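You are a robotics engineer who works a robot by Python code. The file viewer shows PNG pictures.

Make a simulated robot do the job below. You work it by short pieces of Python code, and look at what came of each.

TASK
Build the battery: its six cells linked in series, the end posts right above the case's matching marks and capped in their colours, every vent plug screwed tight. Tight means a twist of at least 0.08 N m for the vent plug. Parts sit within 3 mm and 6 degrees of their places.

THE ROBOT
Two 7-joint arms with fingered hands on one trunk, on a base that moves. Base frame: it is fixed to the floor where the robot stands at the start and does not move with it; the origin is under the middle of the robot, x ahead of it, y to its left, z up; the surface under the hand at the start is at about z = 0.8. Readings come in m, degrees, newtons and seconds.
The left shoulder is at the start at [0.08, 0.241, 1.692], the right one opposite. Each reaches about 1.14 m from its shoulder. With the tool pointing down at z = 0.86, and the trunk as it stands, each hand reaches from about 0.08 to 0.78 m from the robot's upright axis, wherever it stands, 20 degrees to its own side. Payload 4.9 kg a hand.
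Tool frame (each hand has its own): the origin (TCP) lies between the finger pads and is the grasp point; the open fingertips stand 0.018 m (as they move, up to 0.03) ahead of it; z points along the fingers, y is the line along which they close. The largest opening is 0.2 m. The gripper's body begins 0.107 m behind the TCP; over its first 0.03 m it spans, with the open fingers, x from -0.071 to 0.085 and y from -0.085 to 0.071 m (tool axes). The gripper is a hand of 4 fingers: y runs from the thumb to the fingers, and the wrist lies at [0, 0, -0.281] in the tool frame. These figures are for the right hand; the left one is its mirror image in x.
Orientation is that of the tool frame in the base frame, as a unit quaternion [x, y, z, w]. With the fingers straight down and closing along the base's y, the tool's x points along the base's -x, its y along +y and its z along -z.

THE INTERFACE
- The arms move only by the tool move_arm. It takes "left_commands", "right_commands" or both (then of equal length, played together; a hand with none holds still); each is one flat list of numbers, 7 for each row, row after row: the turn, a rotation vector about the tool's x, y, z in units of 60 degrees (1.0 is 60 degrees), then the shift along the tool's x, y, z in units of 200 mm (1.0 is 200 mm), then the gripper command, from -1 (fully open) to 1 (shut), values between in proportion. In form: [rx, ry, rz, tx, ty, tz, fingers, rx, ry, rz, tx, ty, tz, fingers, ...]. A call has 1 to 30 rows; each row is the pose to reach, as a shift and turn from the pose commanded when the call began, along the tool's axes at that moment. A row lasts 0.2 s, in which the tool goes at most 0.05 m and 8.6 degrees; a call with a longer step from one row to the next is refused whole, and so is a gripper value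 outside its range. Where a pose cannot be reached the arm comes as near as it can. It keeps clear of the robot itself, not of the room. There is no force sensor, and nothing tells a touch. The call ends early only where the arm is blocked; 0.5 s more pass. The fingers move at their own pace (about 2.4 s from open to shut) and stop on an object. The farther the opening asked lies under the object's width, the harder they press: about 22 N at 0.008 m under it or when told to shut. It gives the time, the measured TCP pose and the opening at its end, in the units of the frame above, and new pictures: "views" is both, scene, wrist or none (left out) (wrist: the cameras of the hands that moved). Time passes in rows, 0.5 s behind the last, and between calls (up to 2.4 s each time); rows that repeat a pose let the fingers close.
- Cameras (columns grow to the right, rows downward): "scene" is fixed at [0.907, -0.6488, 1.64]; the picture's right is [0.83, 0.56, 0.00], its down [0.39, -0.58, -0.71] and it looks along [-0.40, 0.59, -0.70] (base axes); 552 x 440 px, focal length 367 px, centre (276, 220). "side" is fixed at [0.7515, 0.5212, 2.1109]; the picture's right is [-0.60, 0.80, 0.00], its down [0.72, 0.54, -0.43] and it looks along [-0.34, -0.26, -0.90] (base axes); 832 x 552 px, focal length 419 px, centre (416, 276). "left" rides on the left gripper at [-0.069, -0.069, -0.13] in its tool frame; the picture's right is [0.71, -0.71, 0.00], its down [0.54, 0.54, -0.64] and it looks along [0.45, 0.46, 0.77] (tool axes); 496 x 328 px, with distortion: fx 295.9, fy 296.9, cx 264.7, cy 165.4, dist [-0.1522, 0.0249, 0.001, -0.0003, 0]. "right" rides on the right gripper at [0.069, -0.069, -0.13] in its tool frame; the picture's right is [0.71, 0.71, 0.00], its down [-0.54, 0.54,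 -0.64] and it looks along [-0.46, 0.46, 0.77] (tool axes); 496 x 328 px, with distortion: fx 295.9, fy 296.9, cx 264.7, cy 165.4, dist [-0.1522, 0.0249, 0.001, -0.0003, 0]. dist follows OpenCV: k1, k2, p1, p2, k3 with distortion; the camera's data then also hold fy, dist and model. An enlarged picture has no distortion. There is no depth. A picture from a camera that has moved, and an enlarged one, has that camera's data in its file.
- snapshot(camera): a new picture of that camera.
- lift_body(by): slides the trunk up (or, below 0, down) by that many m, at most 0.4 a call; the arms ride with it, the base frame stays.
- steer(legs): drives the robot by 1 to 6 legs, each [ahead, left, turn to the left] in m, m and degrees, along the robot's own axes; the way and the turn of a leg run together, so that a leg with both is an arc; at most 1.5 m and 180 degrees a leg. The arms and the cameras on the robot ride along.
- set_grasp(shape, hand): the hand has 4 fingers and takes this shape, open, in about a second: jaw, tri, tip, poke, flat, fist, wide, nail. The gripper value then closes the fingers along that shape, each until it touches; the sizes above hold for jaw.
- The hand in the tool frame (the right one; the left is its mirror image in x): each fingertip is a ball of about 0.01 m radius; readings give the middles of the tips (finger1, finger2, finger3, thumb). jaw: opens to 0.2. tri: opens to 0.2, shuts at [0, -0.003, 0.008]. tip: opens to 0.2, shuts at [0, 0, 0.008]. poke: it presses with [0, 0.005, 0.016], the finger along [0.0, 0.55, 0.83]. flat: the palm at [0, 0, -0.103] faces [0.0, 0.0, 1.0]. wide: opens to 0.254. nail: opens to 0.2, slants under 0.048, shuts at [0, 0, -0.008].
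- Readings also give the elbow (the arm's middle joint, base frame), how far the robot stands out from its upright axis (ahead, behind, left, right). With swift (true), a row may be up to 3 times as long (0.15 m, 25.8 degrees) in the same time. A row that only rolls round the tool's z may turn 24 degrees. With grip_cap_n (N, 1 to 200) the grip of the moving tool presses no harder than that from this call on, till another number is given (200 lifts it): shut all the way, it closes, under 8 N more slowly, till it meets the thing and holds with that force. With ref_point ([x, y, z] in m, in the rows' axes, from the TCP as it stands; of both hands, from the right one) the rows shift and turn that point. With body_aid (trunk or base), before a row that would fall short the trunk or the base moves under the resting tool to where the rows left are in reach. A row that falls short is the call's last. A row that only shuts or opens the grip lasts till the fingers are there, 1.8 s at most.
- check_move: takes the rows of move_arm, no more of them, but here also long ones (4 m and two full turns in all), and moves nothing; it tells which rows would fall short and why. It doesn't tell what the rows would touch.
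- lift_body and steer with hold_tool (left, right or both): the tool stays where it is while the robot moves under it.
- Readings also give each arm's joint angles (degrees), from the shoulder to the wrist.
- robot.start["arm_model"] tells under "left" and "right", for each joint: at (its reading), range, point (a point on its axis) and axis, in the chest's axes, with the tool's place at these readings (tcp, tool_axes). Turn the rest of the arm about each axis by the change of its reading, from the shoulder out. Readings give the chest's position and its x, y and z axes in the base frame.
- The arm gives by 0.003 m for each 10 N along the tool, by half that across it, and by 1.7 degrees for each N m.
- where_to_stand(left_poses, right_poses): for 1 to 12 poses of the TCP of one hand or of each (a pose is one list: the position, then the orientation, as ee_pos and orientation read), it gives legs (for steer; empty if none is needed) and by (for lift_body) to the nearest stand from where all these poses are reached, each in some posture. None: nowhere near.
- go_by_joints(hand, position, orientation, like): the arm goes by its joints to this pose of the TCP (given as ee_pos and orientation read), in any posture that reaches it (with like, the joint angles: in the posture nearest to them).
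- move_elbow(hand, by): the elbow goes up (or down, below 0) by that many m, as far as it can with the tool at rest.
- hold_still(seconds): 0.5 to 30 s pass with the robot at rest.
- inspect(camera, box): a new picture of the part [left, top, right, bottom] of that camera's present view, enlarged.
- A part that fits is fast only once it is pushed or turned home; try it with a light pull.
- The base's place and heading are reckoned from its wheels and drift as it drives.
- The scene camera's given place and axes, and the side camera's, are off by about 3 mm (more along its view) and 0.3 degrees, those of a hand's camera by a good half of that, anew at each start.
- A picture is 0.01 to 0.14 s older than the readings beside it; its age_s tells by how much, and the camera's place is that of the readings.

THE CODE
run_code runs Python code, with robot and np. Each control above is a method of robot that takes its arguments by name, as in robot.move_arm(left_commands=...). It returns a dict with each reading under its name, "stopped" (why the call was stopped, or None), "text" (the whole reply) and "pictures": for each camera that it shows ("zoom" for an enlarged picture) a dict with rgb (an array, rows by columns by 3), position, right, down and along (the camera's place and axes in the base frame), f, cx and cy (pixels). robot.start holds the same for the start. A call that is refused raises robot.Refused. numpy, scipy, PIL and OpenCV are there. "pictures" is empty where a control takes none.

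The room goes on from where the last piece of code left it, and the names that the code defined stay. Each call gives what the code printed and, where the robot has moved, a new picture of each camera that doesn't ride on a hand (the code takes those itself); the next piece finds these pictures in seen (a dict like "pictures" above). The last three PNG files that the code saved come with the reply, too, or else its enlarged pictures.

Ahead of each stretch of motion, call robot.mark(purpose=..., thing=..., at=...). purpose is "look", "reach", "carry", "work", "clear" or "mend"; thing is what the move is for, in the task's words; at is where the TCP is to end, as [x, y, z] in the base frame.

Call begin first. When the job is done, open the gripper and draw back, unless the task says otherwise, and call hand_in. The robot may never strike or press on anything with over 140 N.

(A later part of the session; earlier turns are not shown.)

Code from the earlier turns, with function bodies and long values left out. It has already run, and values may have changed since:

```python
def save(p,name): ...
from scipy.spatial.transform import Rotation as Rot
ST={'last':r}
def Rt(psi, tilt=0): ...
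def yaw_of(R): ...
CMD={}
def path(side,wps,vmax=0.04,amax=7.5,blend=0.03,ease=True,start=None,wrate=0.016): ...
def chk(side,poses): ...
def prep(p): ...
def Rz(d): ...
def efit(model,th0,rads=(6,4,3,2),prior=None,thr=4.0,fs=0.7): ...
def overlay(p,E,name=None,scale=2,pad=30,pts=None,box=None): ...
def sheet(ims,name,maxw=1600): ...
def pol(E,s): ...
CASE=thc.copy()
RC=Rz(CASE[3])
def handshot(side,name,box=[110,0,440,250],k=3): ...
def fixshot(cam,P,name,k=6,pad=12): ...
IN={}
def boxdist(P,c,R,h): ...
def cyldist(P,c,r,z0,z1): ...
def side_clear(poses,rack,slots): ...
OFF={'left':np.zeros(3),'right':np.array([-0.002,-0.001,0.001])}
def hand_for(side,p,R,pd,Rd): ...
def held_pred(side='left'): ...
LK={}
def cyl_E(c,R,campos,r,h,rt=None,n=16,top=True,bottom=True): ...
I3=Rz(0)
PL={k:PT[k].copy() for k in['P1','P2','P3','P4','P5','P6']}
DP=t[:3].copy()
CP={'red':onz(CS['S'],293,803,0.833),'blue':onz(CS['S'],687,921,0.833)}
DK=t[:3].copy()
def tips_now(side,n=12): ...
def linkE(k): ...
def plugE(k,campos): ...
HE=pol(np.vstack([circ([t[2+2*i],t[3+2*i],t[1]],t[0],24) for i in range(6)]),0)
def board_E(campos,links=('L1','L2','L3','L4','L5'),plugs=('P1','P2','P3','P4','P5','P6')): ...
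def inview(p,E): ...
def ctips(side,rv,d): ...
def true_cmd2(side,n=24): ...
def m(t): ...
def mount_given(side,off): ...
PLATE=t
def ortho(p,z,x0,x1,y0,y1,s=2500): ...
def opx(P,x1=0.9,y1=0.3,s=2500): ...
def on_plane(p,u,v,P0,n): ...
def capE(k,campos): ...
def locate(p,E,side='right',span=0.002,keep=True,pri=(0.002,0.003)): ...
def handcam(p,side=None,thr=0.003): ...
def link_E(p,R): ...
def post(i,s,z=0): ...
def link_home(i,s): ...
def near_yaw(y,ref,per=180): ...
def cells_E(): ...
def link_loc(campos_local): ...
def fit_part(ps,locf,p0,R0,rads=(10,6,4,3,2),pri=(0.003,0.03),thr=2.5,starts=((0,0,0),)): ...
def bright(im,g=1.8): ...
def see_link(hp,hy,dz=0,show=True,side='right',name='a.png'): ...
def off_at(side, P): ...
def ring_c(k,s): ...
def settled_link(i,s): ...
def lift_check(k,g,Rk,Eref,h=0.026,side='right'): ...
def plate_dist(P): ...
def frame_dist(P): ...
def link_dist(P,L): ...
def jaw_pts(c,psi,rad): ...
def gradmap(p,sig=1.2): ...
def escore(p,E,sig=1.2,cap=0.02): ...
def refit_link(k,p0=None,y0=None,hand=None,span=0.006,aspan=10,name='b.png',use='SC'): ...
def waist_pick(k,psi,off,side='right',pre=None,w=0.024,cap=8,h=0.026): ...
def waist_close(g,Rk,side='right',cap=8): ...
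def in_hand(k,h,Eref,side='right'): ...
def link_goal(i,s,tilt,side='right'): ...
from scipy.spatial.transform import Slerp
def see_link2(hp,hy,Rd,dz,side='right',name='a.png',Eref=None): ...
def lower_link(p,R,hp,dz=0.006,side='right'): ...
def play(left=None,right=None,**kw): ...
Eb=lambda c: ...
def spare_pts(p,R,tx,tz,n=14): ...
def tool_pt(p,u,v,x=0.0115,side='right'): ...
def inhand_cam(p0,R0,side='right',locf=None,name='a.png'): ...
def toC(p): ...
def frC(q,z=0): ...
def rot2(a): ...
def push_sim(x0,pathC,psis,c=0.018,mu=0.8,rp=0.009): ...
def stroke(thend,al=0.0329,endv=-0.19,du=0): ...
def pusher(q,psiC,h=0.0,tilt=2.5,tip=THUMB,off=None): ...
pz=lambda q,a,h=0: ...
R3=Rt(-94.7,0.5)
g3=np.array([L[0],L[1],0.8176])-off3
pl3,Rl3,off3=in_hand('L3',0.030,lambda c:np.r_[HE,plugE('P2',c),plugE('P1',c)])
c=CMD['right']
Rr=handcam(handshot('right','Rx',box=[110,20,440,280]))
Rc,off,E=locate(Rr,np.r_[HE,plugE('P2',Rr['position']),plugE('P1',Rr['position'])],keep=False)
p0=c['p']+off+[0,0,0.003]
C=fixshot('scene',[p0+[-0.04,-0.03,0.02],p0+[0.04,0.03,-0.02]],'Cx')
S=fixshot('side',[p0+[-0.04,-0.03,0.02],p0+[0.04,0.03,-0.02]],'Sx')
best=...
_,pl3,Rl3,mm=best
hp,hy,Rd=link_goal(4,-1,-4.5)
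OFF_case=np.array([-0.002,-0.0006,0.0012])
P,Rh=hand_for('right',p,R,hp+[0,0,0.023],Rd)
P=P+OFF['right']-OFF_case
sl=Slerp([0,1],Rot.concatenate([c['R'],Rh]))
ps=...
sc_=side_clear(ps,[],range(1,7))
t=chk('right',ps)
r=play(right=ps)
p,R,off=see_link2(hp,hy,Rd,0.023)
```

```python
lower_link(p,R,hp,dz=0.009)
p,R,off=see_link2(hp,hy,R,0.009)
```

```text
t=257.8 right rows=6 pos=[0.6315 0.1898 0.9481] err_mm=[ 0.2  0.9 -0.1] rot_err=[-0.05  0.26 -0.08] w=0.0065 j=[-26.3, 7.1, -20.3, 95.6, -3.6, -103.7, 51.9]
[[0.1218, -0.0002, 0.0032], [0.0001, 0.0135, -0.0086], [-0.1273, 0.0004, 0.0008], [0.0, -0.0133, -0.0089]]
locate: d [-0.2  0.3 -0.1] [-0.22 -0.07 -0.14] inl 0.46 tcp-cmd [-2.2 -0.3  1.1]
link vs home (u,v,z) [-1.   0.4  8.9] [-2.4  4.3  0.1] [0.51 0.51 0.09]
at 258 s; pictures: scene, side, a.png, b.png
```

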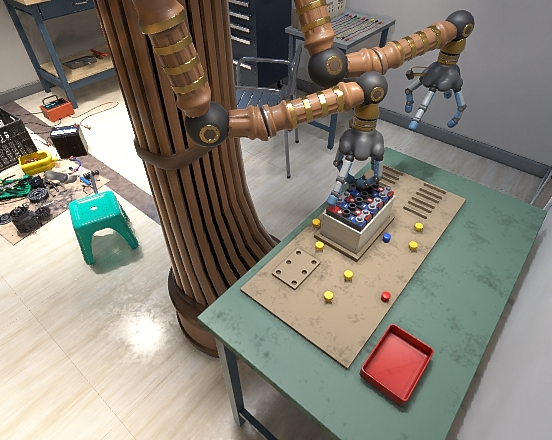

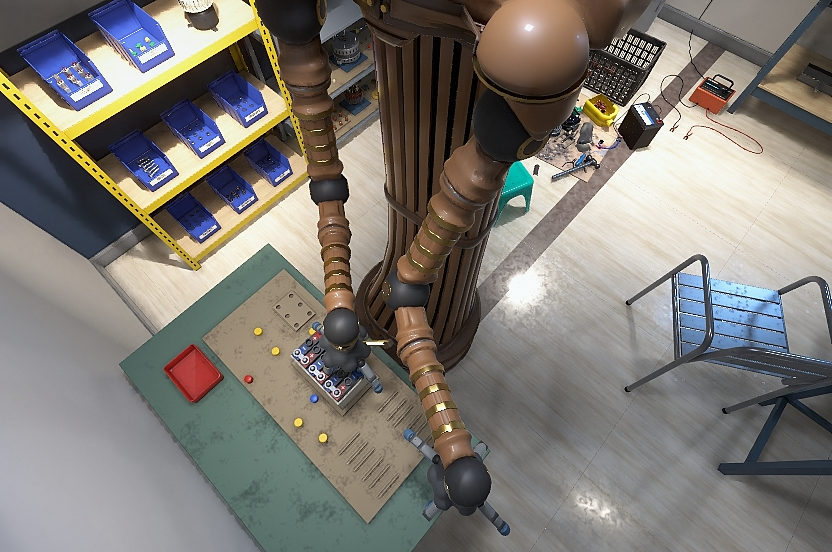

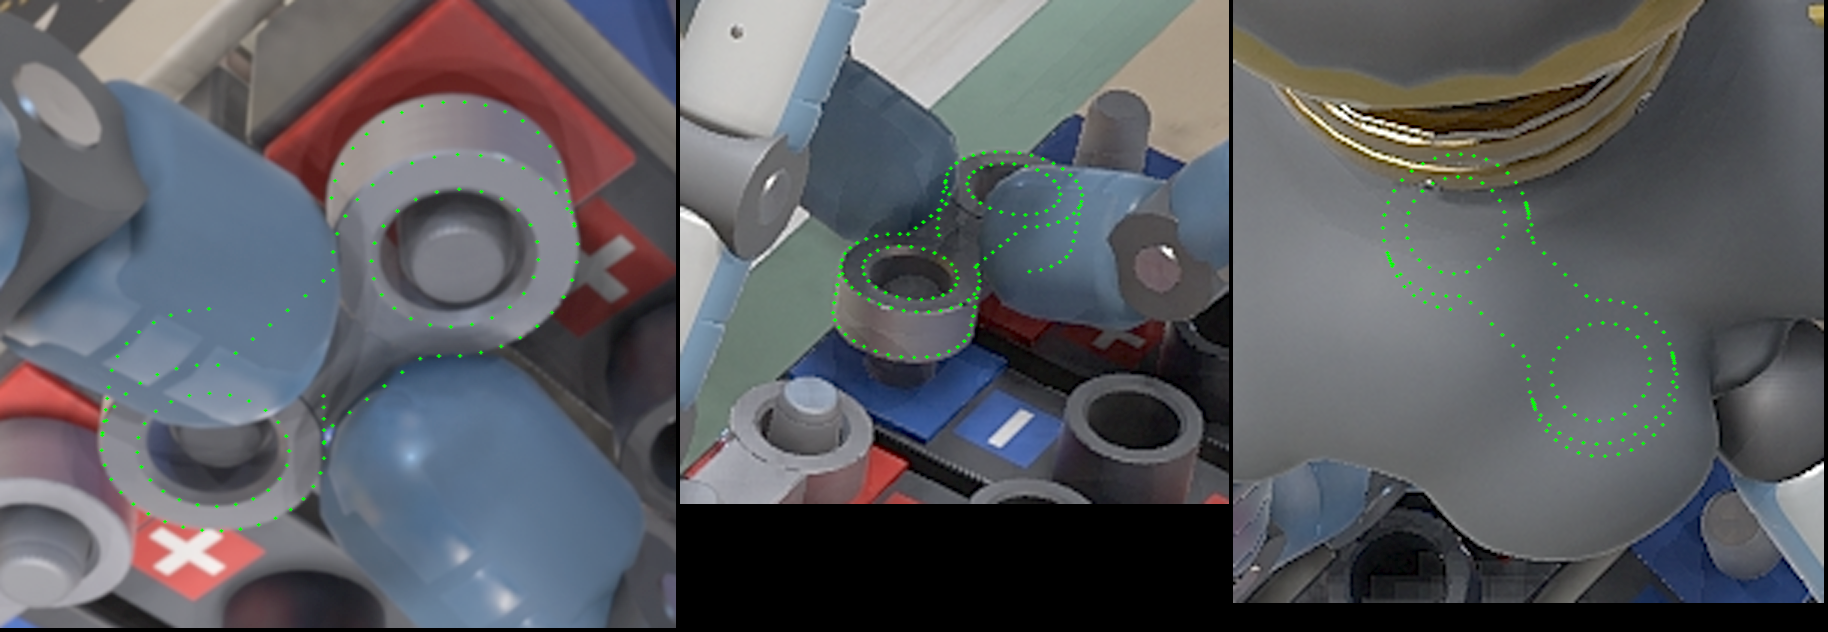

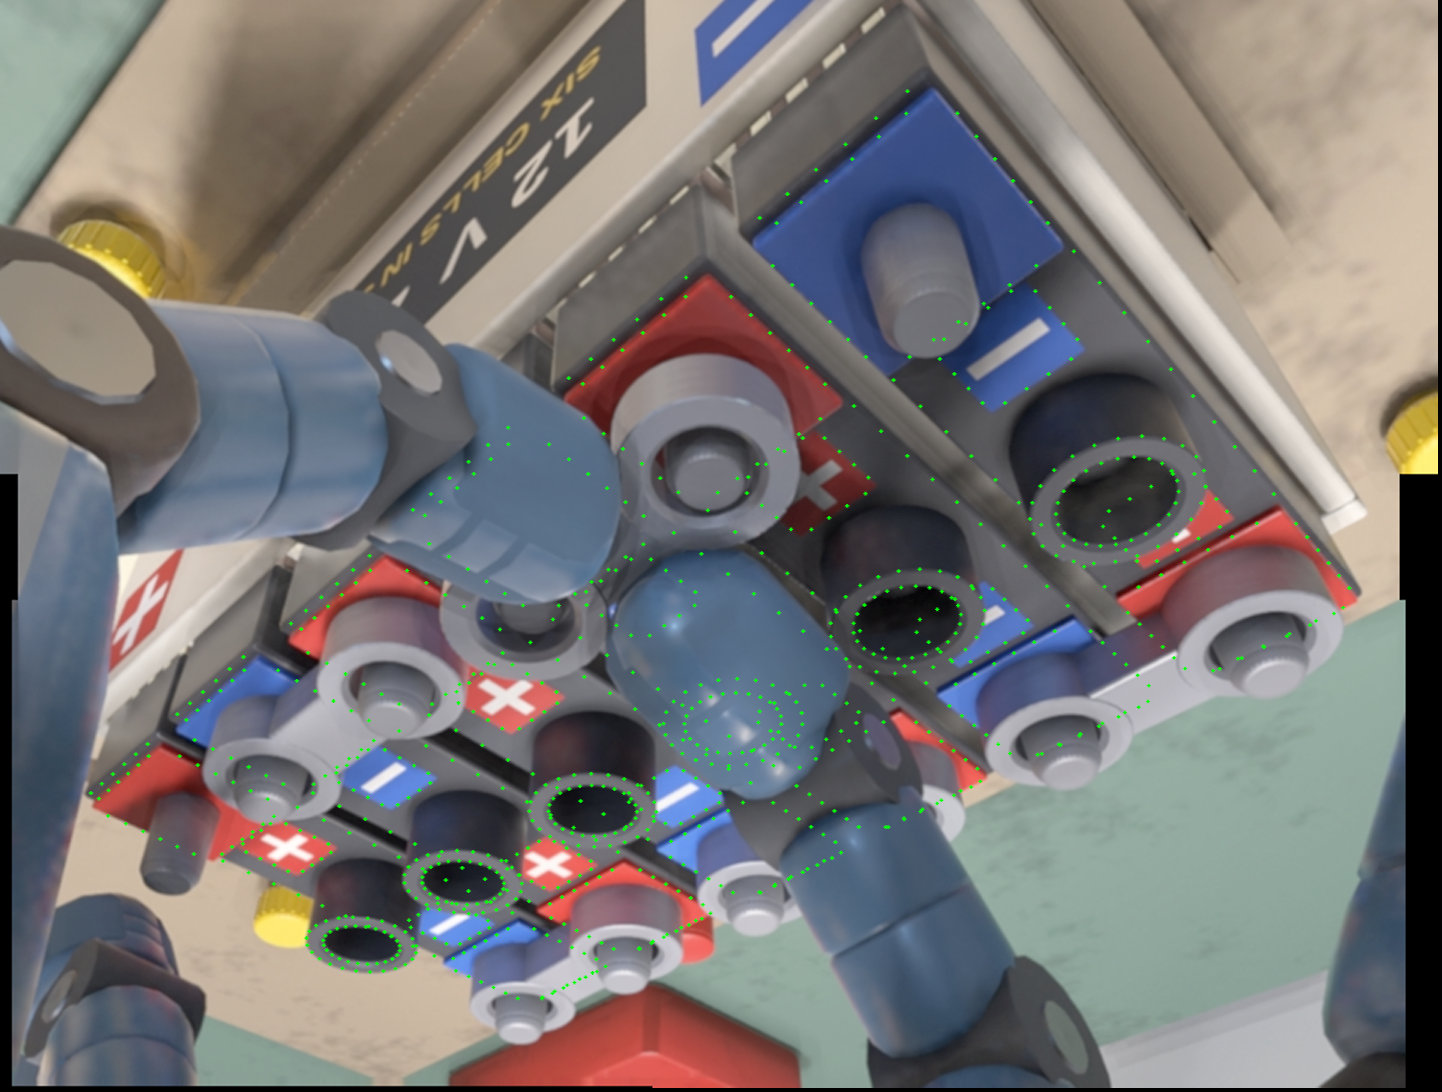

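```python
c=CMD['right']
robot.mark(purpose='clear',thing='link',at=[0.66,0.10,1.01])
r=play(right=[(c['p'],c['R'],0.024)])
st=dict(p=c['p']+[0,0,0.005],R=c['R'],w=0.024)
ps=[(st['p'],st['R'],0.024)]+path('right',[(c['p']+[0.002,-0.004,0.055],c['R'],0.03),(np.array([0.70,0.04,1.01]),Rt(60),0.12)],start=st,blend=0.018,amax=8)
r=play(right=ps)
r=robot.set_grasp(shape='jaw',hand='right');ST['last']=r;CMD['right']['w']=0.2
print(r['t'],r['right_fingertips'])
settled_link(4,-1)
print(DP,DK)
```

```text
t=259.2 right rows=1 pos=[0.6305 0.1898 0.9484] err_mm=[-0.8  0.9  0.2] rot_err=[ 0.1   0.09 -0.07] w=0.0228 j=[-26.2, 7.1, -20.3, 95.7, -3.6, -103.7, 51.9]
t=262.1 right rows=12 pos=[0.7008 0.0404 1.0099] err_mm=[ 0.8  0.4 -0.1] rot_err=[ 0.19 -0.17  0.34] w=0.1028 j=[-8.9, 5.3, -14.0, 106.7, 1.5, -111.5, -37.1]
263.2 [[0.1108, 0.0003, 0.0083], [-0.0005, 0.1095, 0.0082], [-0.111, -0.0001, 0.0081], [-0.0008, -0.1096, 0.0088]]
link 4 vs home [-0.5  0.   1.2] [ 0.3 -0.4 -0.1] 0.9
[0.0119 0.0132 0.8366] [0.011  0.0203 0.8364]
at 263 s; pictures: scene, side, b.png
```

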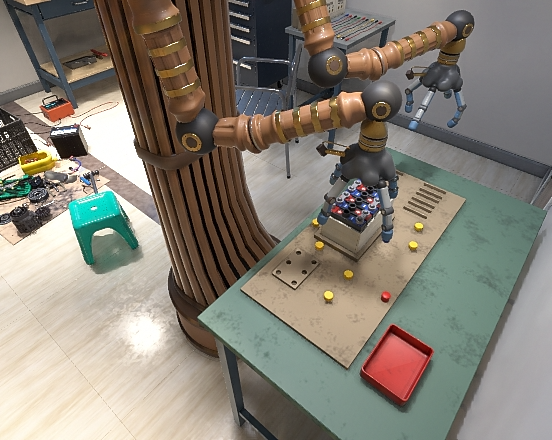

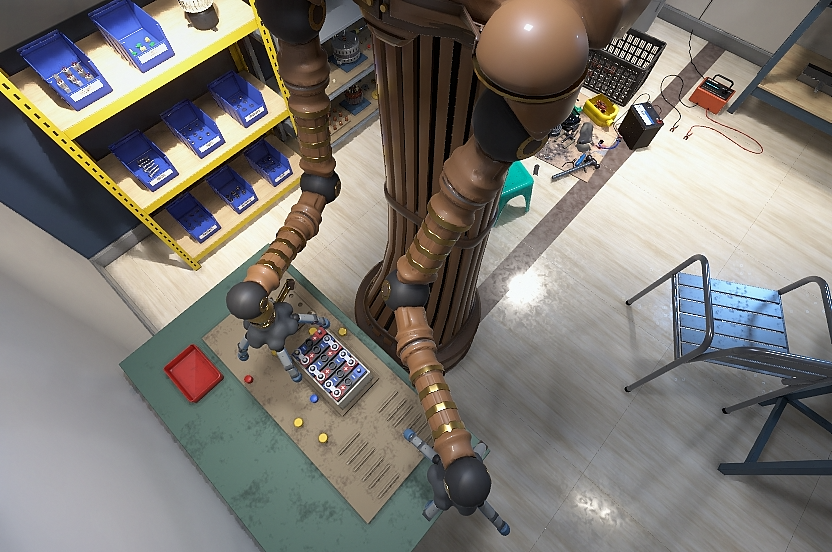

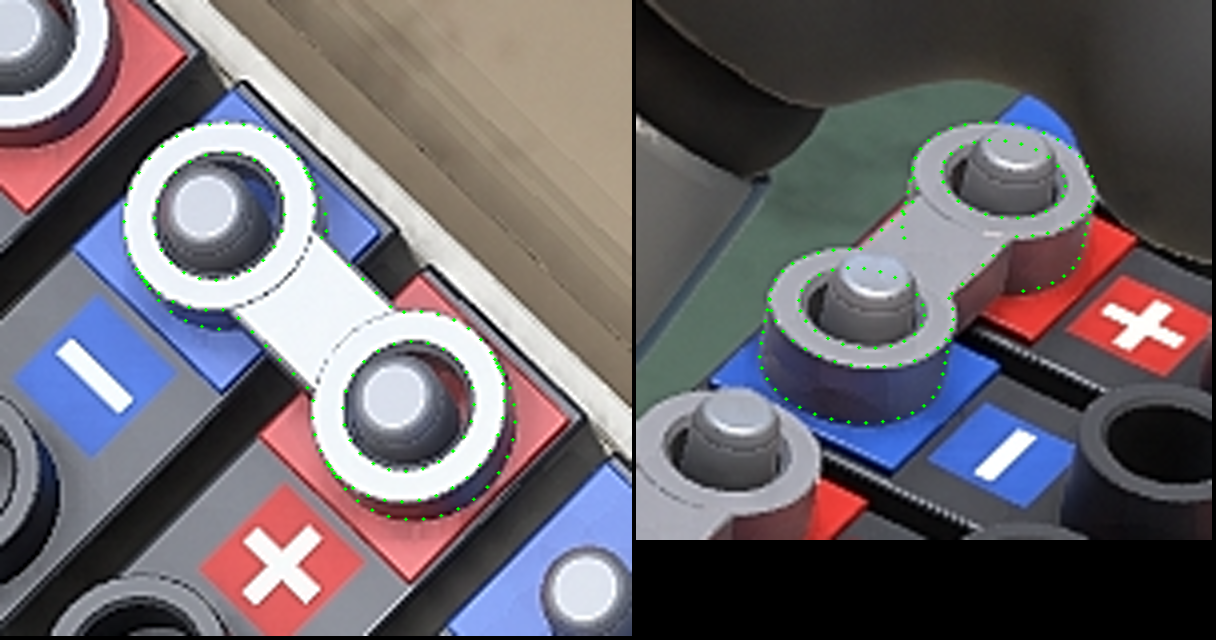

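```python
def cylE(k,top,campos,R=I3):
    return pol(cyl_E(top,R,campos,*( (DK[0],DK[1],0.002) if k in CP else (DP[0],DP[1],0.0015))),0)
def refit_cyl(k,p0=None,hand=None,span=0.0,use='SC',free_z=False):
    D=CP if k in CP else PL;p0=np.array(D[k] if p0 is None else p0,float);m_=0.016+span
    bx=[p0+[-m_,-m_,0.0],p0+[m_,m_,0.0],p0+[m_,-m_,-0.02],p0+[-m_,m_,0]]
    ps=[fixshot({'S':'side','C':'scene'}[u],bx,u+'x',pad=4) for u in use]+([hand] if hand is not None else [])
    m=lambda t:[(c,cylE(k,np.array([t[0],t[1],t[2] if free_z else p0[2]]),c['position'])) for c in ps]
    starts=[p0]
    if span:
        res=[]
        base=m(p0)
        for dx in np.arange(-span,span+1e-6,0.001):
            for dy in np.arange(-span,span+1e-6,0.001):
                res.append((sum(escore(c,E+np.r_[dx,dy,np.zeros(E.shape[1]-2)],2.0,0.012) for c,E in base),dx,dy))
        res.sort(reverse=True);starts=[p0+[q[1],q[2],0] for q in res[:3]]
    best=None
    for s in starts:
        out=efit(m,s if free_z else s[:2],rads=(7,4,3,2),thr=2.5)
        if best is None or out[1]>best[1]:best=out
    t,inl,_=best;p=np.array([t[0],t[1],t[2] if free_z else p0[2]])
    print(k,np.round(p,4),'moved',np.round((p-D[k])*1000,1),'inl',round(inl,2),'case',np.round(toC(p),4))
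    return p,[overlay(c,E,scale=3 if c['f']>2000 else 2,pad=22) for c,E in m(t)]
ims=[]
for k in list(PL)+list(CP):
    p,im=refit_cyl(k);ims+=im
sheet(ims,'a.png',1900)
```

```text
P1 [ 0.7219 -0.1264  0.8366] moved [ 0.4 -0.6  0. ] inl 0.5 case [ 0.0819 -0.2706]
P2 [ 0.7347 -0.0361  0.8366] moved [ 0.6 -0.6  0. ] inl 0.69 case [ 0.0853 -0.1794]
P3 [0.8457 0.1668 0.8366] moved [ 0.4 -0.5  0. ] inl 0.95 case [0.1745 0.0339]
P4 [0.8342 0.2521 0.8366] moved [ 0.3 -0.5  0. ] inl 0.93 case [0.1541 0.1176]
P5 [0.563  0.0894 0.8366] moved [ 0.5 -0.7  0. ] inl 0.8 case [-0.0986 -0.0725]
P6 [0.6178 0.0129 0.8366] moved [ 0.6 -0.6  0. ] inl 0.82 case [-0.0361 -0.1428]
red [ 0.8459 -0.0426  0.8364] moved [ 0.5 -0.6  0. ] inl 0.98 case [ 0.1965 -0.1743]
blue [0.7692 0.1561 0.8364] moved [ 0.4 -0.6  0. ] inl 0.69 case [0.0995 0.0154]
at 263 s; pictures: a.png
```

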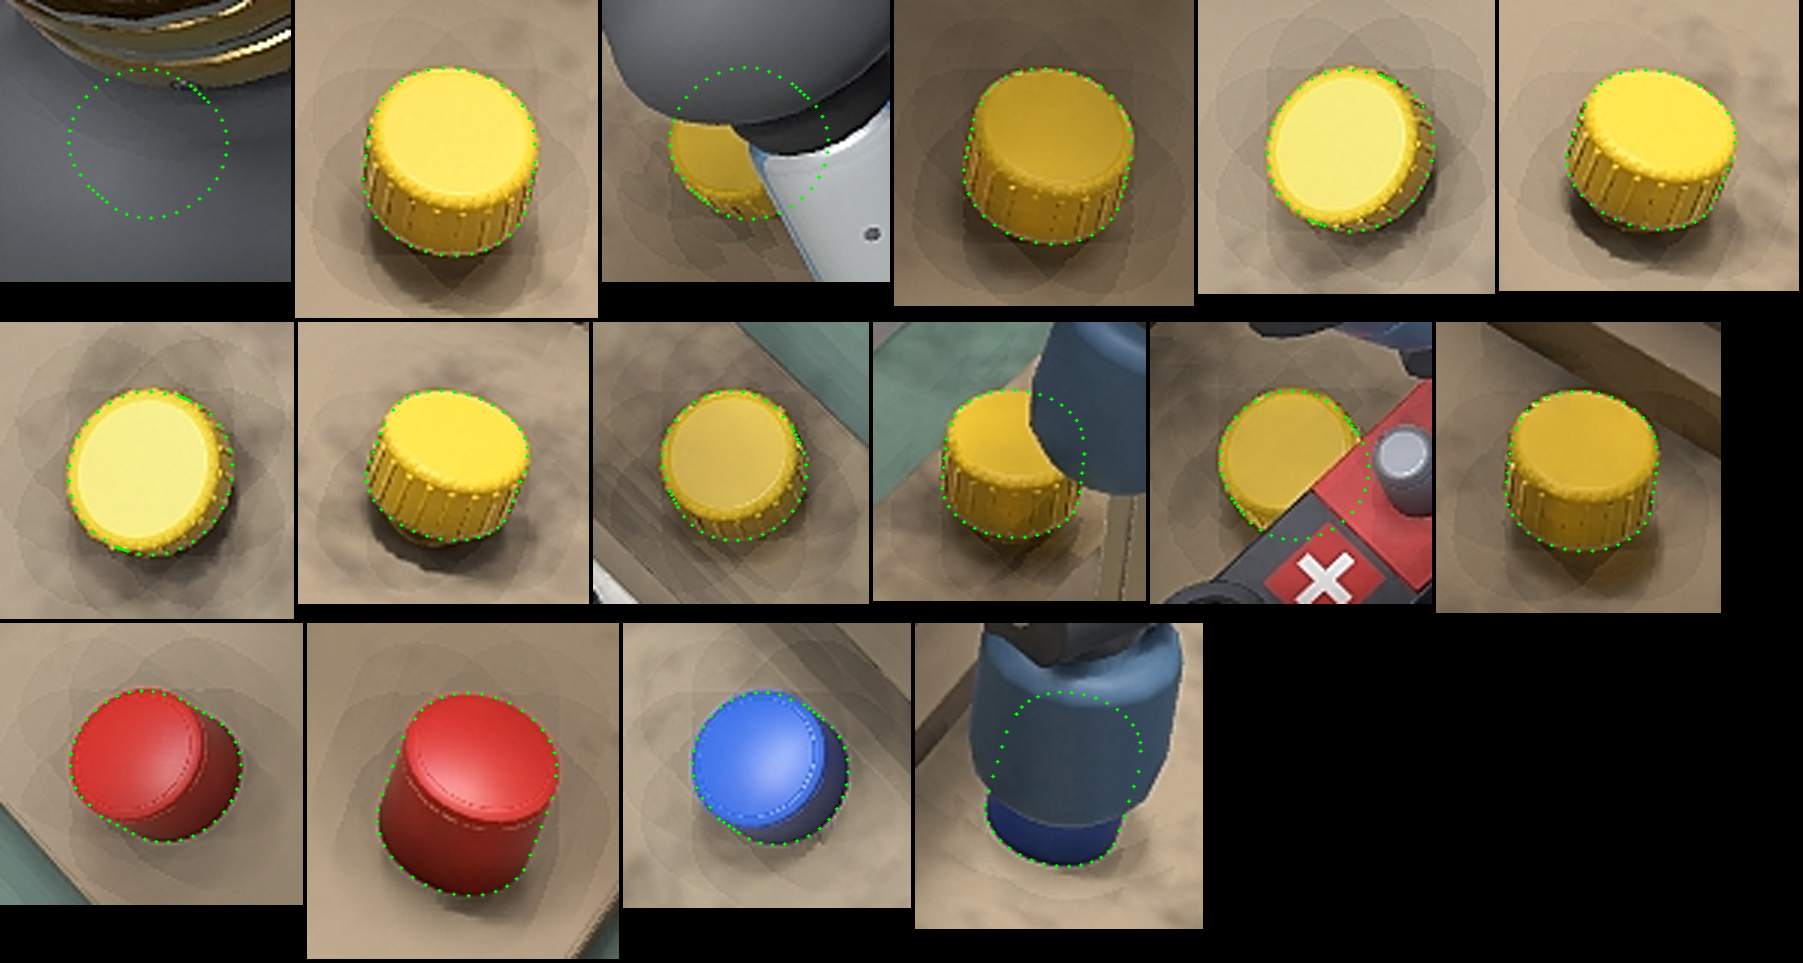

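```python
def jaw_geo(w):
    rad=w/2+0.01;f=np.clip((w-0.02)/0.15,0,1.25)
    pip=np.array([0.057+0.039*min(f*1.25,1)+0.003*max(f-0.8,0),-0.0486-0.0124*f]);dip=np.array([rad+0.019*(1-min(f,1))-0.001*min(f,1),-0.012-0.0097*min(f,1)])
    return np.array([rad,0.008]),dip,pip,np.array([0.0576,-0.114])
def jaw_cloud(p,R,w):
    J=jaw_geo(w);pts=[];rr=[]
    for a in range(4):
        e=np.array([np.cos(a*np.pi/2),np.sin(a*np.pi/2),0])
        for (A_,B_,r0,r1) in((J[0],J[1],0.0100,0.0125),(J[1],J[2],0.0125,0.0145),(J[2],J[3],0.0145,0.019)):
            for t in np.linspace(0,1,6):
                q=A_+(B_-A_)*t;pts.append(e*q[0]+[0,0,q[1]]);rr.append(r0+(r1-r0)*t)
    pts.append([0.069,-0.069,-0.135]);rr.append(0.022)
    return p+R.apply(np.array(pts)),np.array(rr)
PLUGIN={};CAPIN={}
def env_dist(P,skip=(),board=False):
    d=[boxdist(P,[CASE[0],CASE[1],0.865],RC,[0.0625,0.1015,0.0497]),boxdist(P,[CASE[0],CASE[1],0.92],RC,[0.055,0.097,0.0155]),
       boxdist(P,[CASE[0],CASE[1],0.823],RC,[0.076,0.115,0.007]),boxdist(P,[PLATE[0],PLATE[1],0.82],RC,[PLATE[2],PLATE[3],0.0052])]
    for i in range(1,7):
        d.append(cyldist(P,IN[i][0],0.0108,0.93,0.9466))
        for s in(-1,1):
            d.append(cyldist(P,post(i,s),0.0057,0.93,0.9504))
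            if not(s==-1 and i in(1,6)):d.append(cyldist(P,post(i,s),0.0112,0.93,0.9449))
        if i in PLUGIN and i not in skip:d.append(cyldist(P,IN[i][0],0.0119,0.93,PLUGIN[i]))
        if i in CAPIN and ('cap',i) not in skip:d.append(cyldist(P,post(i,-1),0.011,0.93,CAPIN[i]))
    for k,v in {**PL,**CP}.items():
        if k not in skip and k not in USED:d.append(cyldist(P,v,0.0119,0.816,0.8366))
    return np.min(d,0)
USED=set()
def jaw_clear(ps,skip=(),off=None,lag=0):
    off=OFF['right'] if off is None else off;out=[]
    for i,(p,R,w) in enumerate(ps):
        ws={w,ps[max(0,i-lag)][2]}
        out.append(min((lambda Pr:(env_dist(Pr[0],skip)-Pr[1]).min())(jaw_cloud(p+off,R,max(w_,0.02))) for w_ in ws))
    return np.round(np.array(out)*1000).astype(int)
offP=np.array([-0.002,-0.0002,0.0017])
g=PL['P2']+[0,0,0.0045]-offP;Rg=Rt(125)
ps=path('right',[(g+[-0.005,0.005,0.15],Rt(118),0.06),(g+[0,0,0.09],Rg,0.036),(g+[0,0,0.025],Rg,0.036)],blend=0.02,vmax=0.035,wrate=0.015)
print(len(ps),jaw_clear(ps,('P2',),lag=2),jaw_clear([(g,Rg,0.036)],('P2',)));t=chk('right',ps+[(g,Rg,0.036)]);print(t)
assert t.startswith('every')
robot.mark(purpose='reach',thing='vent plug',at=g.tolist())
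r=play(right=ps);print(r['right_fingertips'])
Rr=handcam(handshot('right','Rx',box=[0,0,496,300],k=2))
Rc,off,E=locate(Rr,np.r_[HE,plugE('P2',Rr['position']),plugE('P1',Rr['position']),plugE('P6',Rr['position'])],keep=False)
sheet([bright(overlay(Rc,E,scale=1.3,pad=900),1.2)],'a.png')
```

```text
15 [44 40 42 38 35 32 30 28 30 37 38 31 24 18 16] [16]
every row is in reach
right fingertips at the last pose, as now bent (base frame): [[0.645, -0.099, 0.832], [0.673, 0.054, 0.832], [0.827, 0.028, 0.832], [0.798, -0.125, 0.831]]
t=266.7 right rows=15 pos=[ 0.736  -0.0358  0.8642] err_mm=[-0.2 -0.5 -0.2] rot_err=[-0.18  0.18  0.17] w=0.0379 j=[0.1, 5.2, -13.7, 86.3, 1.1, -91.3, -111.6]
[[0.0259, -0.0004, 0.0071], [0.0004, 0.0253, 0.0073], [-0.0247, -0.0008, 0.0066], [-0.0004, -0.0269, 0.0065]]
locate: d [ 0.7  1.7 -0.7] [0.08 0.01 0.06] inl 0.54 tcp-cmd [-1.3  1.1  0.5]
at 267 s; pictures: scene, side, a.png
```

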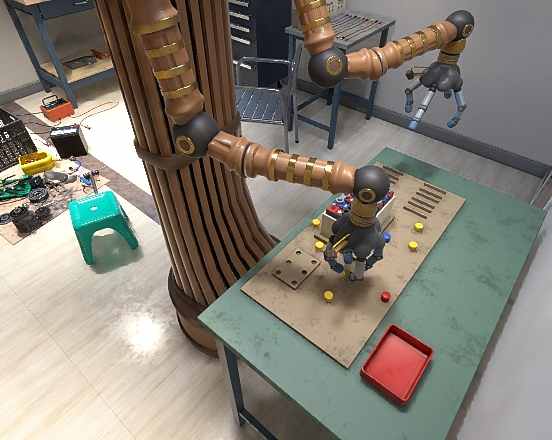

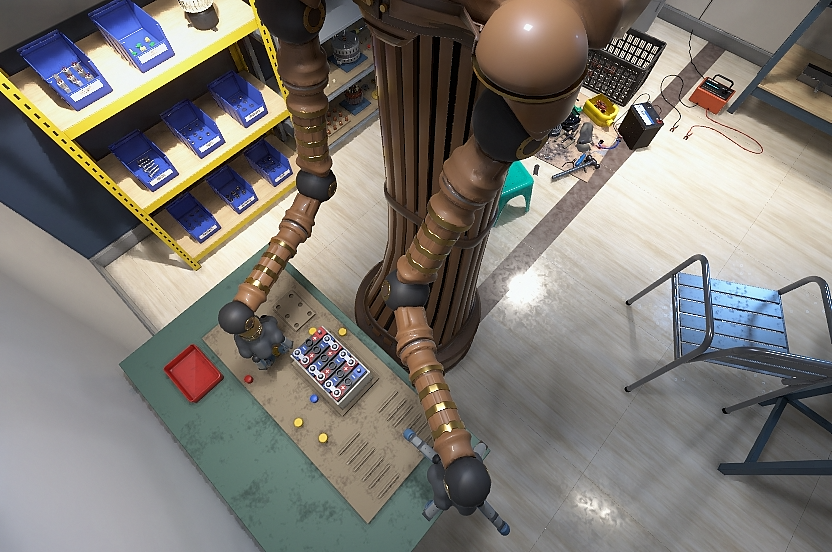

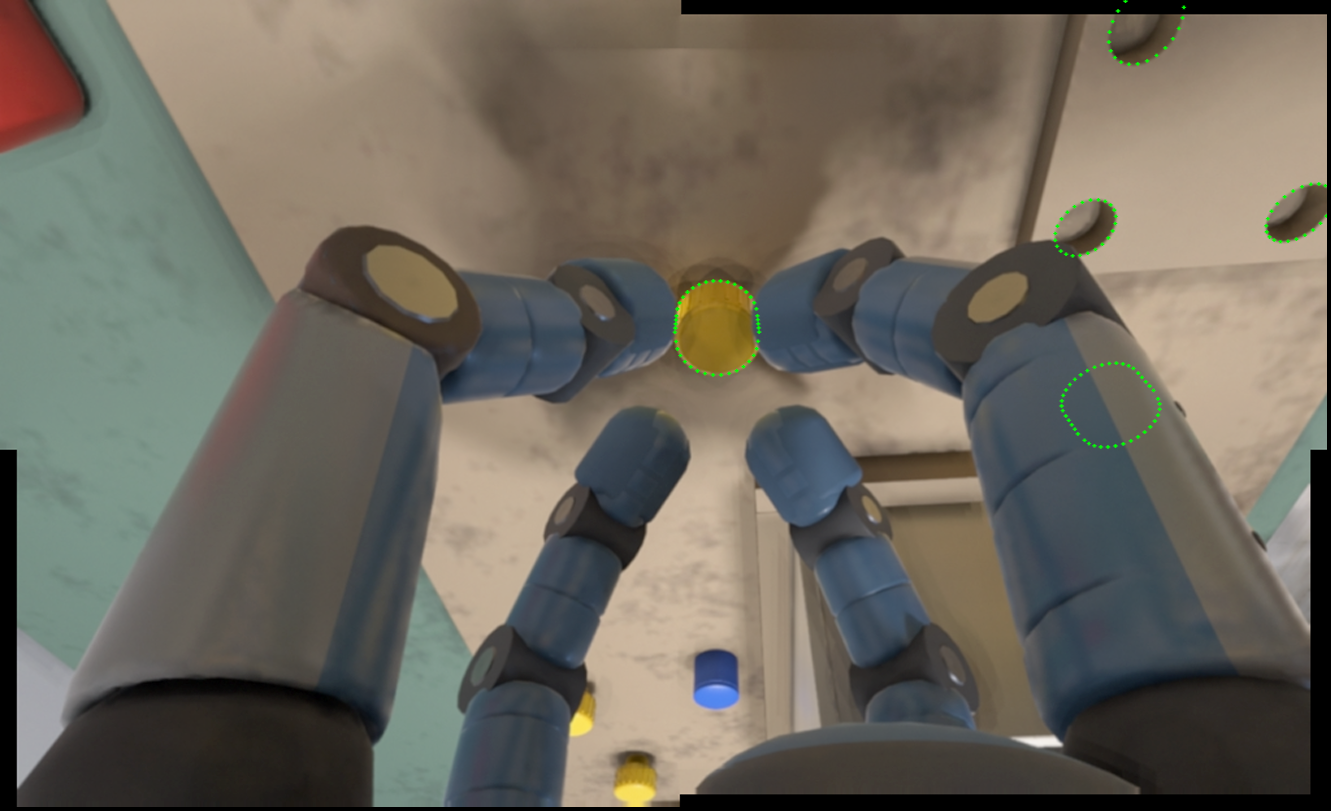

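```python
z=robot.inspect(camera='right',box=[215,255,275,305]);zz=z['pictures']['zoom'];save(zz,'b.png')
offP=np.array([-0.0016,0.0005,0.0011]);g=PL['P2']+[0,0,0.0042]-offP
robot.mark(purpose='reach',thing='vent plug',at=g.tolist())
r=play(right=[(g+[0,0,z],Rg,0.036) for z in(0.019,0.011,0.004,0.0)]+[(g,Rg,0.0)],grip_cap_n=8);print(r['right_fingertips'])
robot.mark(purpose='carry',thing='vent plug',at=(g+[0,0,0.03]).tolist())
r=play(right=[(g+[0,0,z],Rg,0.0) for z in(0.005,0.015,0.03)]);print(r['right_fingertips'])
def plug_loc(v): return pol(cyl_E(np.zeros(3),I3,v,DP[0],DP[1],0.0015),0)
def cap_loc(v): return pol(cyl_E(np.zeros(3),I3,v,DK[0],DK[1],0.002),0)
Rr=handcam(handshot('right','Rx',box=[0,0,496,300],k=2))
Rc,off,E=locate(Rr,np.r_[HE,plugE('P1',Rr['position']),capE('blue',Rr['position'])],keep=False)
Rz_=handshot('right','Rx',box=[200,100,340,230],k=4);save(Rz_,'a.png')
```

```text
t=269.3 right rows=5 pos=[ 0.7356 -0.0355  0.8404] err_mm=[-0.2  0.5  0.7] rot_err=[ 0.    0.   -0.09] w=0.0218 j=[0.0, 5.4, -13.7, 82.7, 1.1, -87.9, -111.5]
[[0.0192, 0.0002, 0.0079], [-0.0001, 0.0191, 0.0075], [-0.0202, 0.0001, 0.0073], [0.0006, -0.0198, 0.007]]
t=270.4 right rows=3 pos=[ 0.7346 -0.0357  0.8699] err_mm=[-1.2  0.3  0.2] rot_err=[ 0.    0.   -0.09] w=0.0221 j=[0.1, 4.8, -13.6, 87.5, 1.0, -92.1, -111.7]
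[[0.0192, 0.0002, 0.0079], [-0.0001, 0.0191, 0.0075], [-0.0202, 0.0001, 0.0073], [-0.0001, -0.0205, 0.008]]
locate: d [-0.9  1.6  0.6] [ 0.15 -0.17  0.08] inl 0.92 tcp-cmd [-2.9  1.   1.8]
at 270 s; pictures: scene, side, b.png, a.png
```

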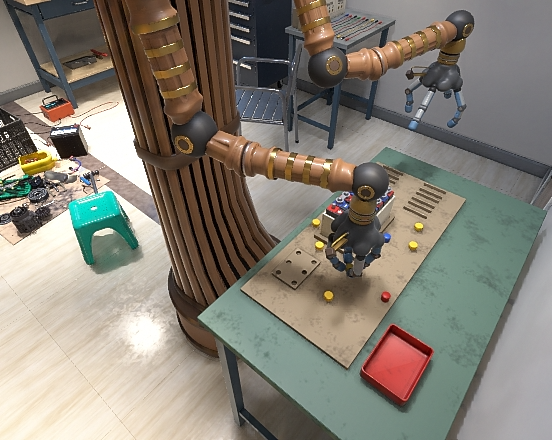

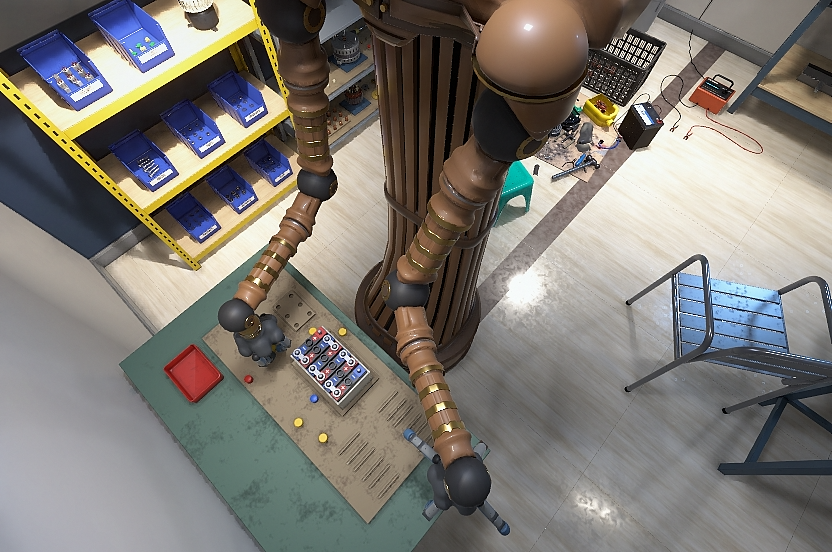

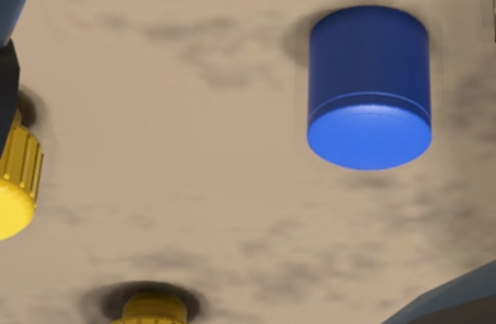

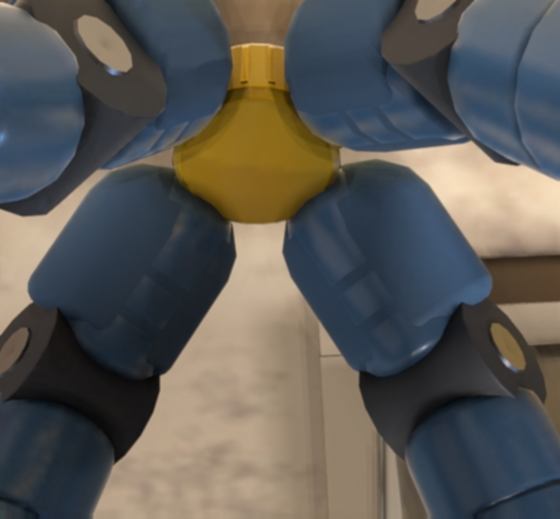

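```python
USED.add('P2')
ZN=0.9466
def neck(i,z=ZN): return np.r_[IN[i][0][:2],z]
def spin(psi0,psi1,n): return [Rt(a) for a in np.linspace(psi0,psi1,n)]
OFF['right']=np.array([-0.0021,0.0,0.0013])
c=CMD['right'];Hn=neck(1,ZN+0.004+0.0203+0.004)-OFF['right'];PS=190
ps=path('right',[(c['p']+[-0.004,0.002,0.075],Rt(145),0.0),(np.array([0.705,0.01,1.0]),Rt(172),0.0),(Hn+[0.006,-0.008,0.018],Rt(PS),0.0),(Hn,Rt(PS),0.0)],vmax=0.032,blend=0.018)
cl=jaw_clear(ps);print(len(ps),cl);t=chk('right',ps);print(t);assert t.startswith('every') and cl.min()>4
robot.mark(purpose='carry',thing='vent plug',at=Hn.tolist())
r=play(right=ps);print(r['right_fingertips'])
def see_cyl(home,top0,locf=None,side='right',name='a.png',pri=(0.002,0.03),show=True,R0=I3,box=[110,0,440,270]):
    locf=locf or plug_loc
    Rr=handcam(handshot(side,'Rx',box=box),thr=0.004)
    C=fixshot('scene',[top0+[-0.025,-0.025,0.01],top0+[0.025,0.025,-0.035],top0+[0.025,-0.025,-0.035]],'Cx')
    Rc,off,E=locate(Rr,cells_E(),side=side,keep=False)
    best=None
    for dz in(0,0.002,-0.002):
        p,R,inl,mm=fit_part([Rc,C],locf,top0+[0,0,dz],R0,rads=(9,5,3,2),pri=pri)
        sc=[efit(lambda t:[(c,E_)],[0.],rads=(2,),prior=[1],thr=2.5)[1] for c,E_ in mm]
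        if best is None or np.sum(sc)>best[0]:best=(np.sum(sc),p,R,sc,mm)
    _,p,R,sc,mm=best;c=CMD[side]
    print('top vs home (u,v,z)',np.round(RC.inv().apply(p-home)*1000,1),'axis',np.round(np.degrees(RC.inv().apply(R.apply([0,0,1]))[:2]),1),np.round(sc,2),'in tool',np.round(c['R'].inv().apply(p-c['p']-off)*1000,1))
    if show:
        sheet([bright(overlay(c_,E_,scale=s,pad=pd),1.4) for (c_,E_),s,pd in zip(mm,(2.5,4),(90,60))],name,1900)
        sheet([bright(overlay(Rc,E,scale=1.2,pad=60),1.4)],'b.png')
    return p,R,off,Rc
p,R,off,Rc=see_cyl(neck(1),Hn+OFF['right']-[0,0,0.004])
```

```text
11 [25 36 49 49 43 41 40 33 29 19 11]
every row is in reach
right fingertips at the last pose, as now bent (base frame): [[0.665, 0.051, 0.966], [0.643, 0.066, 0.967], [0.658, 0.089, 0.967], [0.682, 0.073, 0.966]]
t=272.9 right rows=11 pos=[0.6626 0.0707 0.9745] err_mm=[0.5 1.2 0.9] rot_err=[-0.01  0.16 -0.18] w=0.0221 j=[-5.0, 1.6, -22.8, 105.7, 0.6, -107.2, -162.1]
[[0.0192, 0.0002, 0.0079], [-0.0001, 0.0191, 0.0075], [-0.0202, 0.0001, 0.0073], [-0.0001, -0.0205, 0.008]]
locate: d [0.9 0.9 0.7] [0.07 0.23 0.08] inl 0.21 tcp-cmd [-1.2  0.9  2. ]
top vs home (u,v,z) [ 0.9  0.8 24.6] axis [0.  0.8] [0.33 0.38] in tool [0.3 0.  4.4]
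at 273 s; pictures: scene, side, a.png, b.png
```

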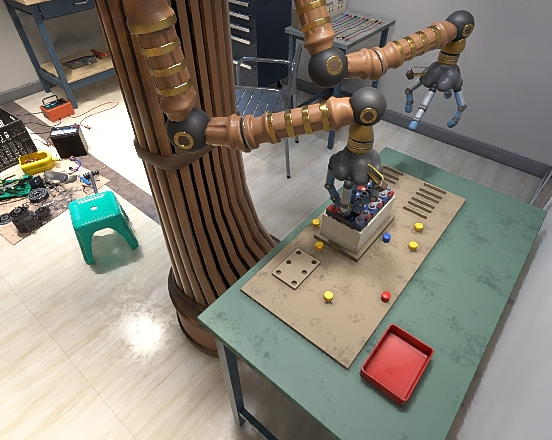

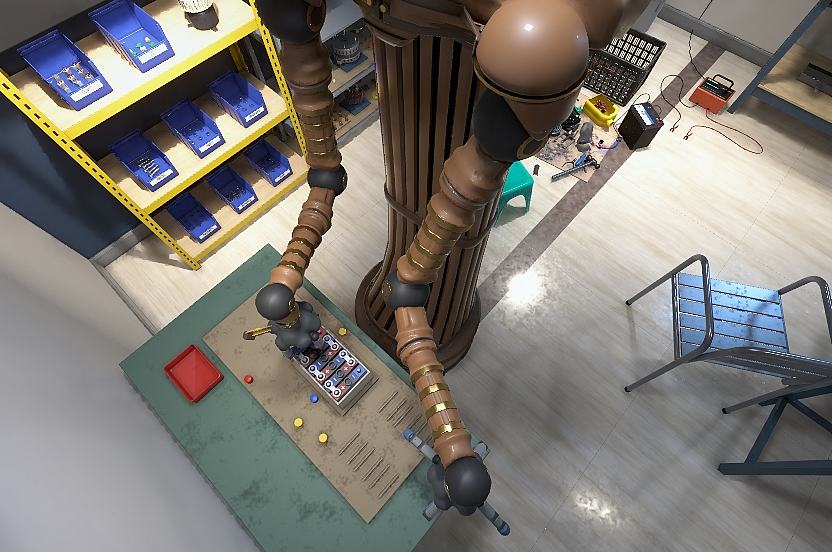

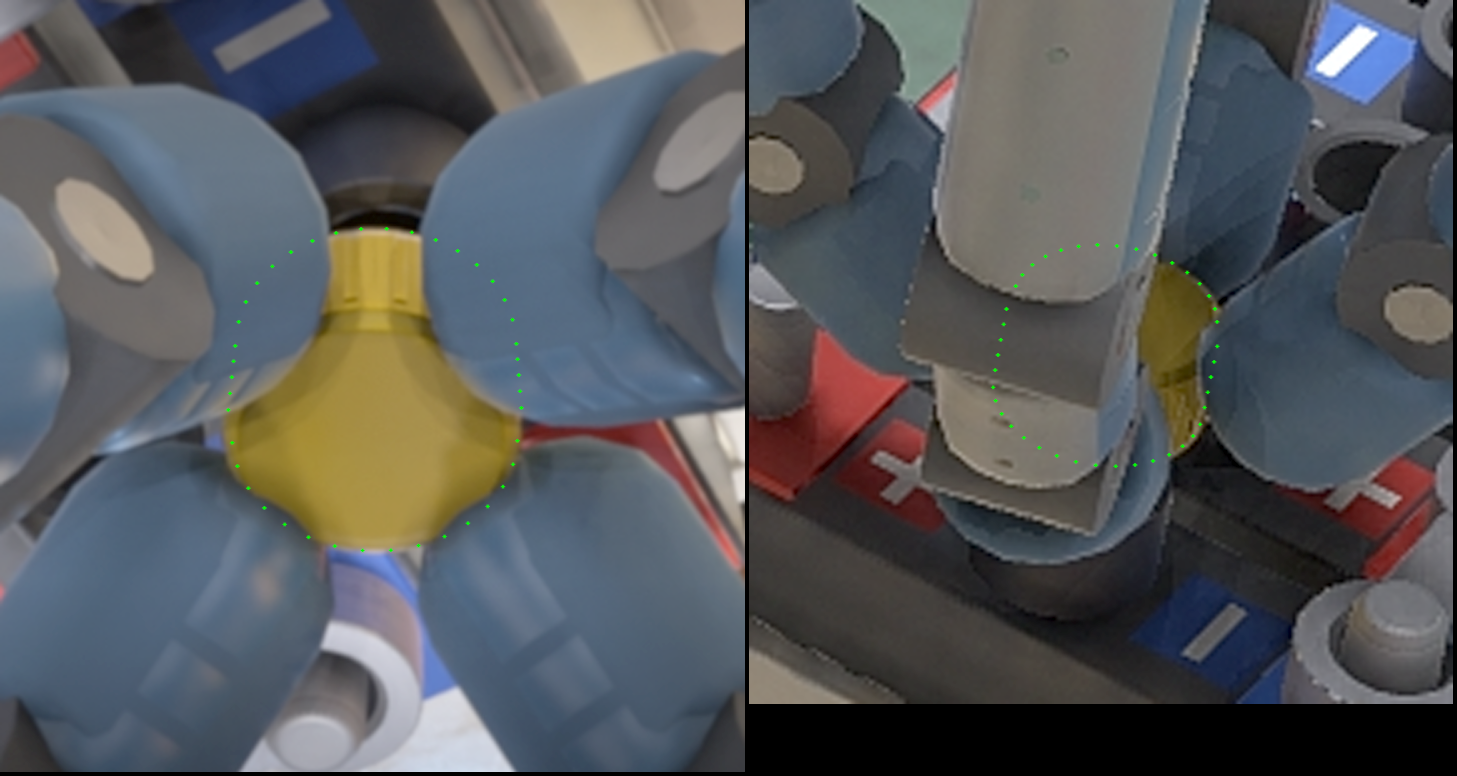

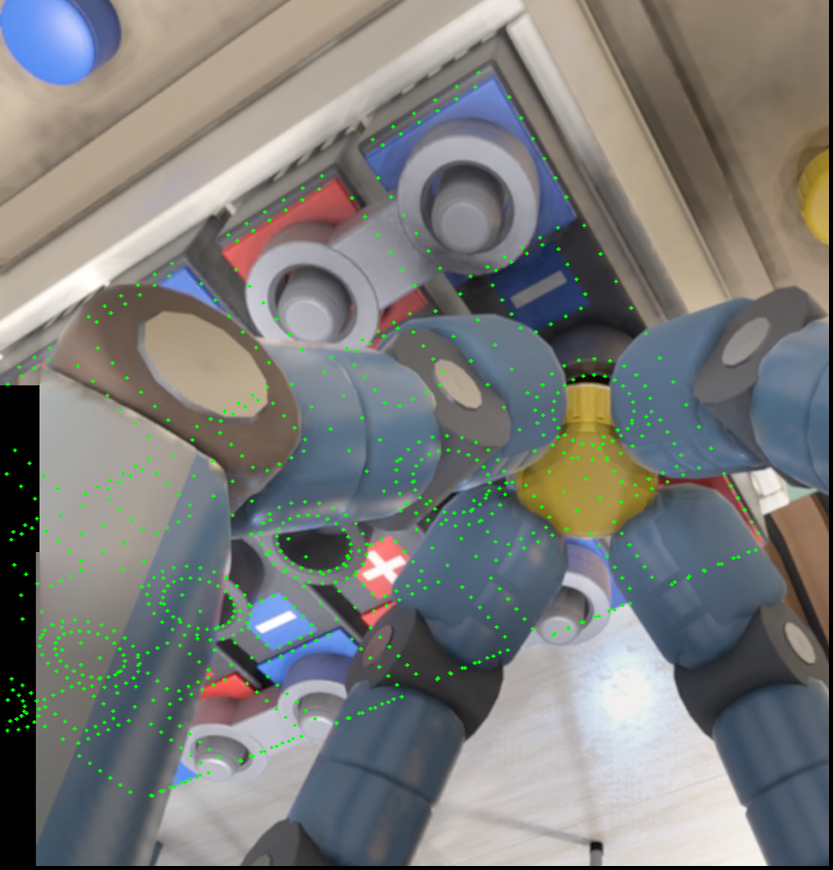

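```python
c=CMD['right'];d=neck(1)-p;d[2]=0;P1_=c['p']+d*0.9
robot.mark(purpose='carry',thing='vent plug',at=(P1_-[0,0,0.0085]).tolist())
r=play(right=[(P1_-[0,0,z],c['R'],0.0) for z in(0.001,0.0035,0.006,0.0085)]);print(r['right_fingertips'])
p,R,off,Rc=see_cyl(neck(1),p+d-[0,0,0.0075])
```

```text
t=273.9 right rows=4 pos=[0.6605 0.0692 0.9692] err_mm=[-0.8  0.3  4.1] rot_err=[ 0.16  0.01 -0.18] w=0.022 j=[-4.9, 1.2, -22.6, 105.3, 0.5, -106.2, -162.3]
[[0.0185, -0.0001, 0.0068], [-0.0001, 0.0191, 0.0075], [-0.0202, 0.0001, 0.0073], [0.0, -0.0207, 0.0065]]
locate: d [ 0.5  0.7 -0.1] [0.09 0.2  0.03] inl 0.23 tcp-cmd [-1.6  0.7  5.3]
top vs home (u,v,z) [-0.4  0.9 18.4] axis [0.6 0.4] [0.38 0.26] in tool [-0.8 -0.2  5.4]
at 274 s; pictures: scene, side, a.png, b.png
```

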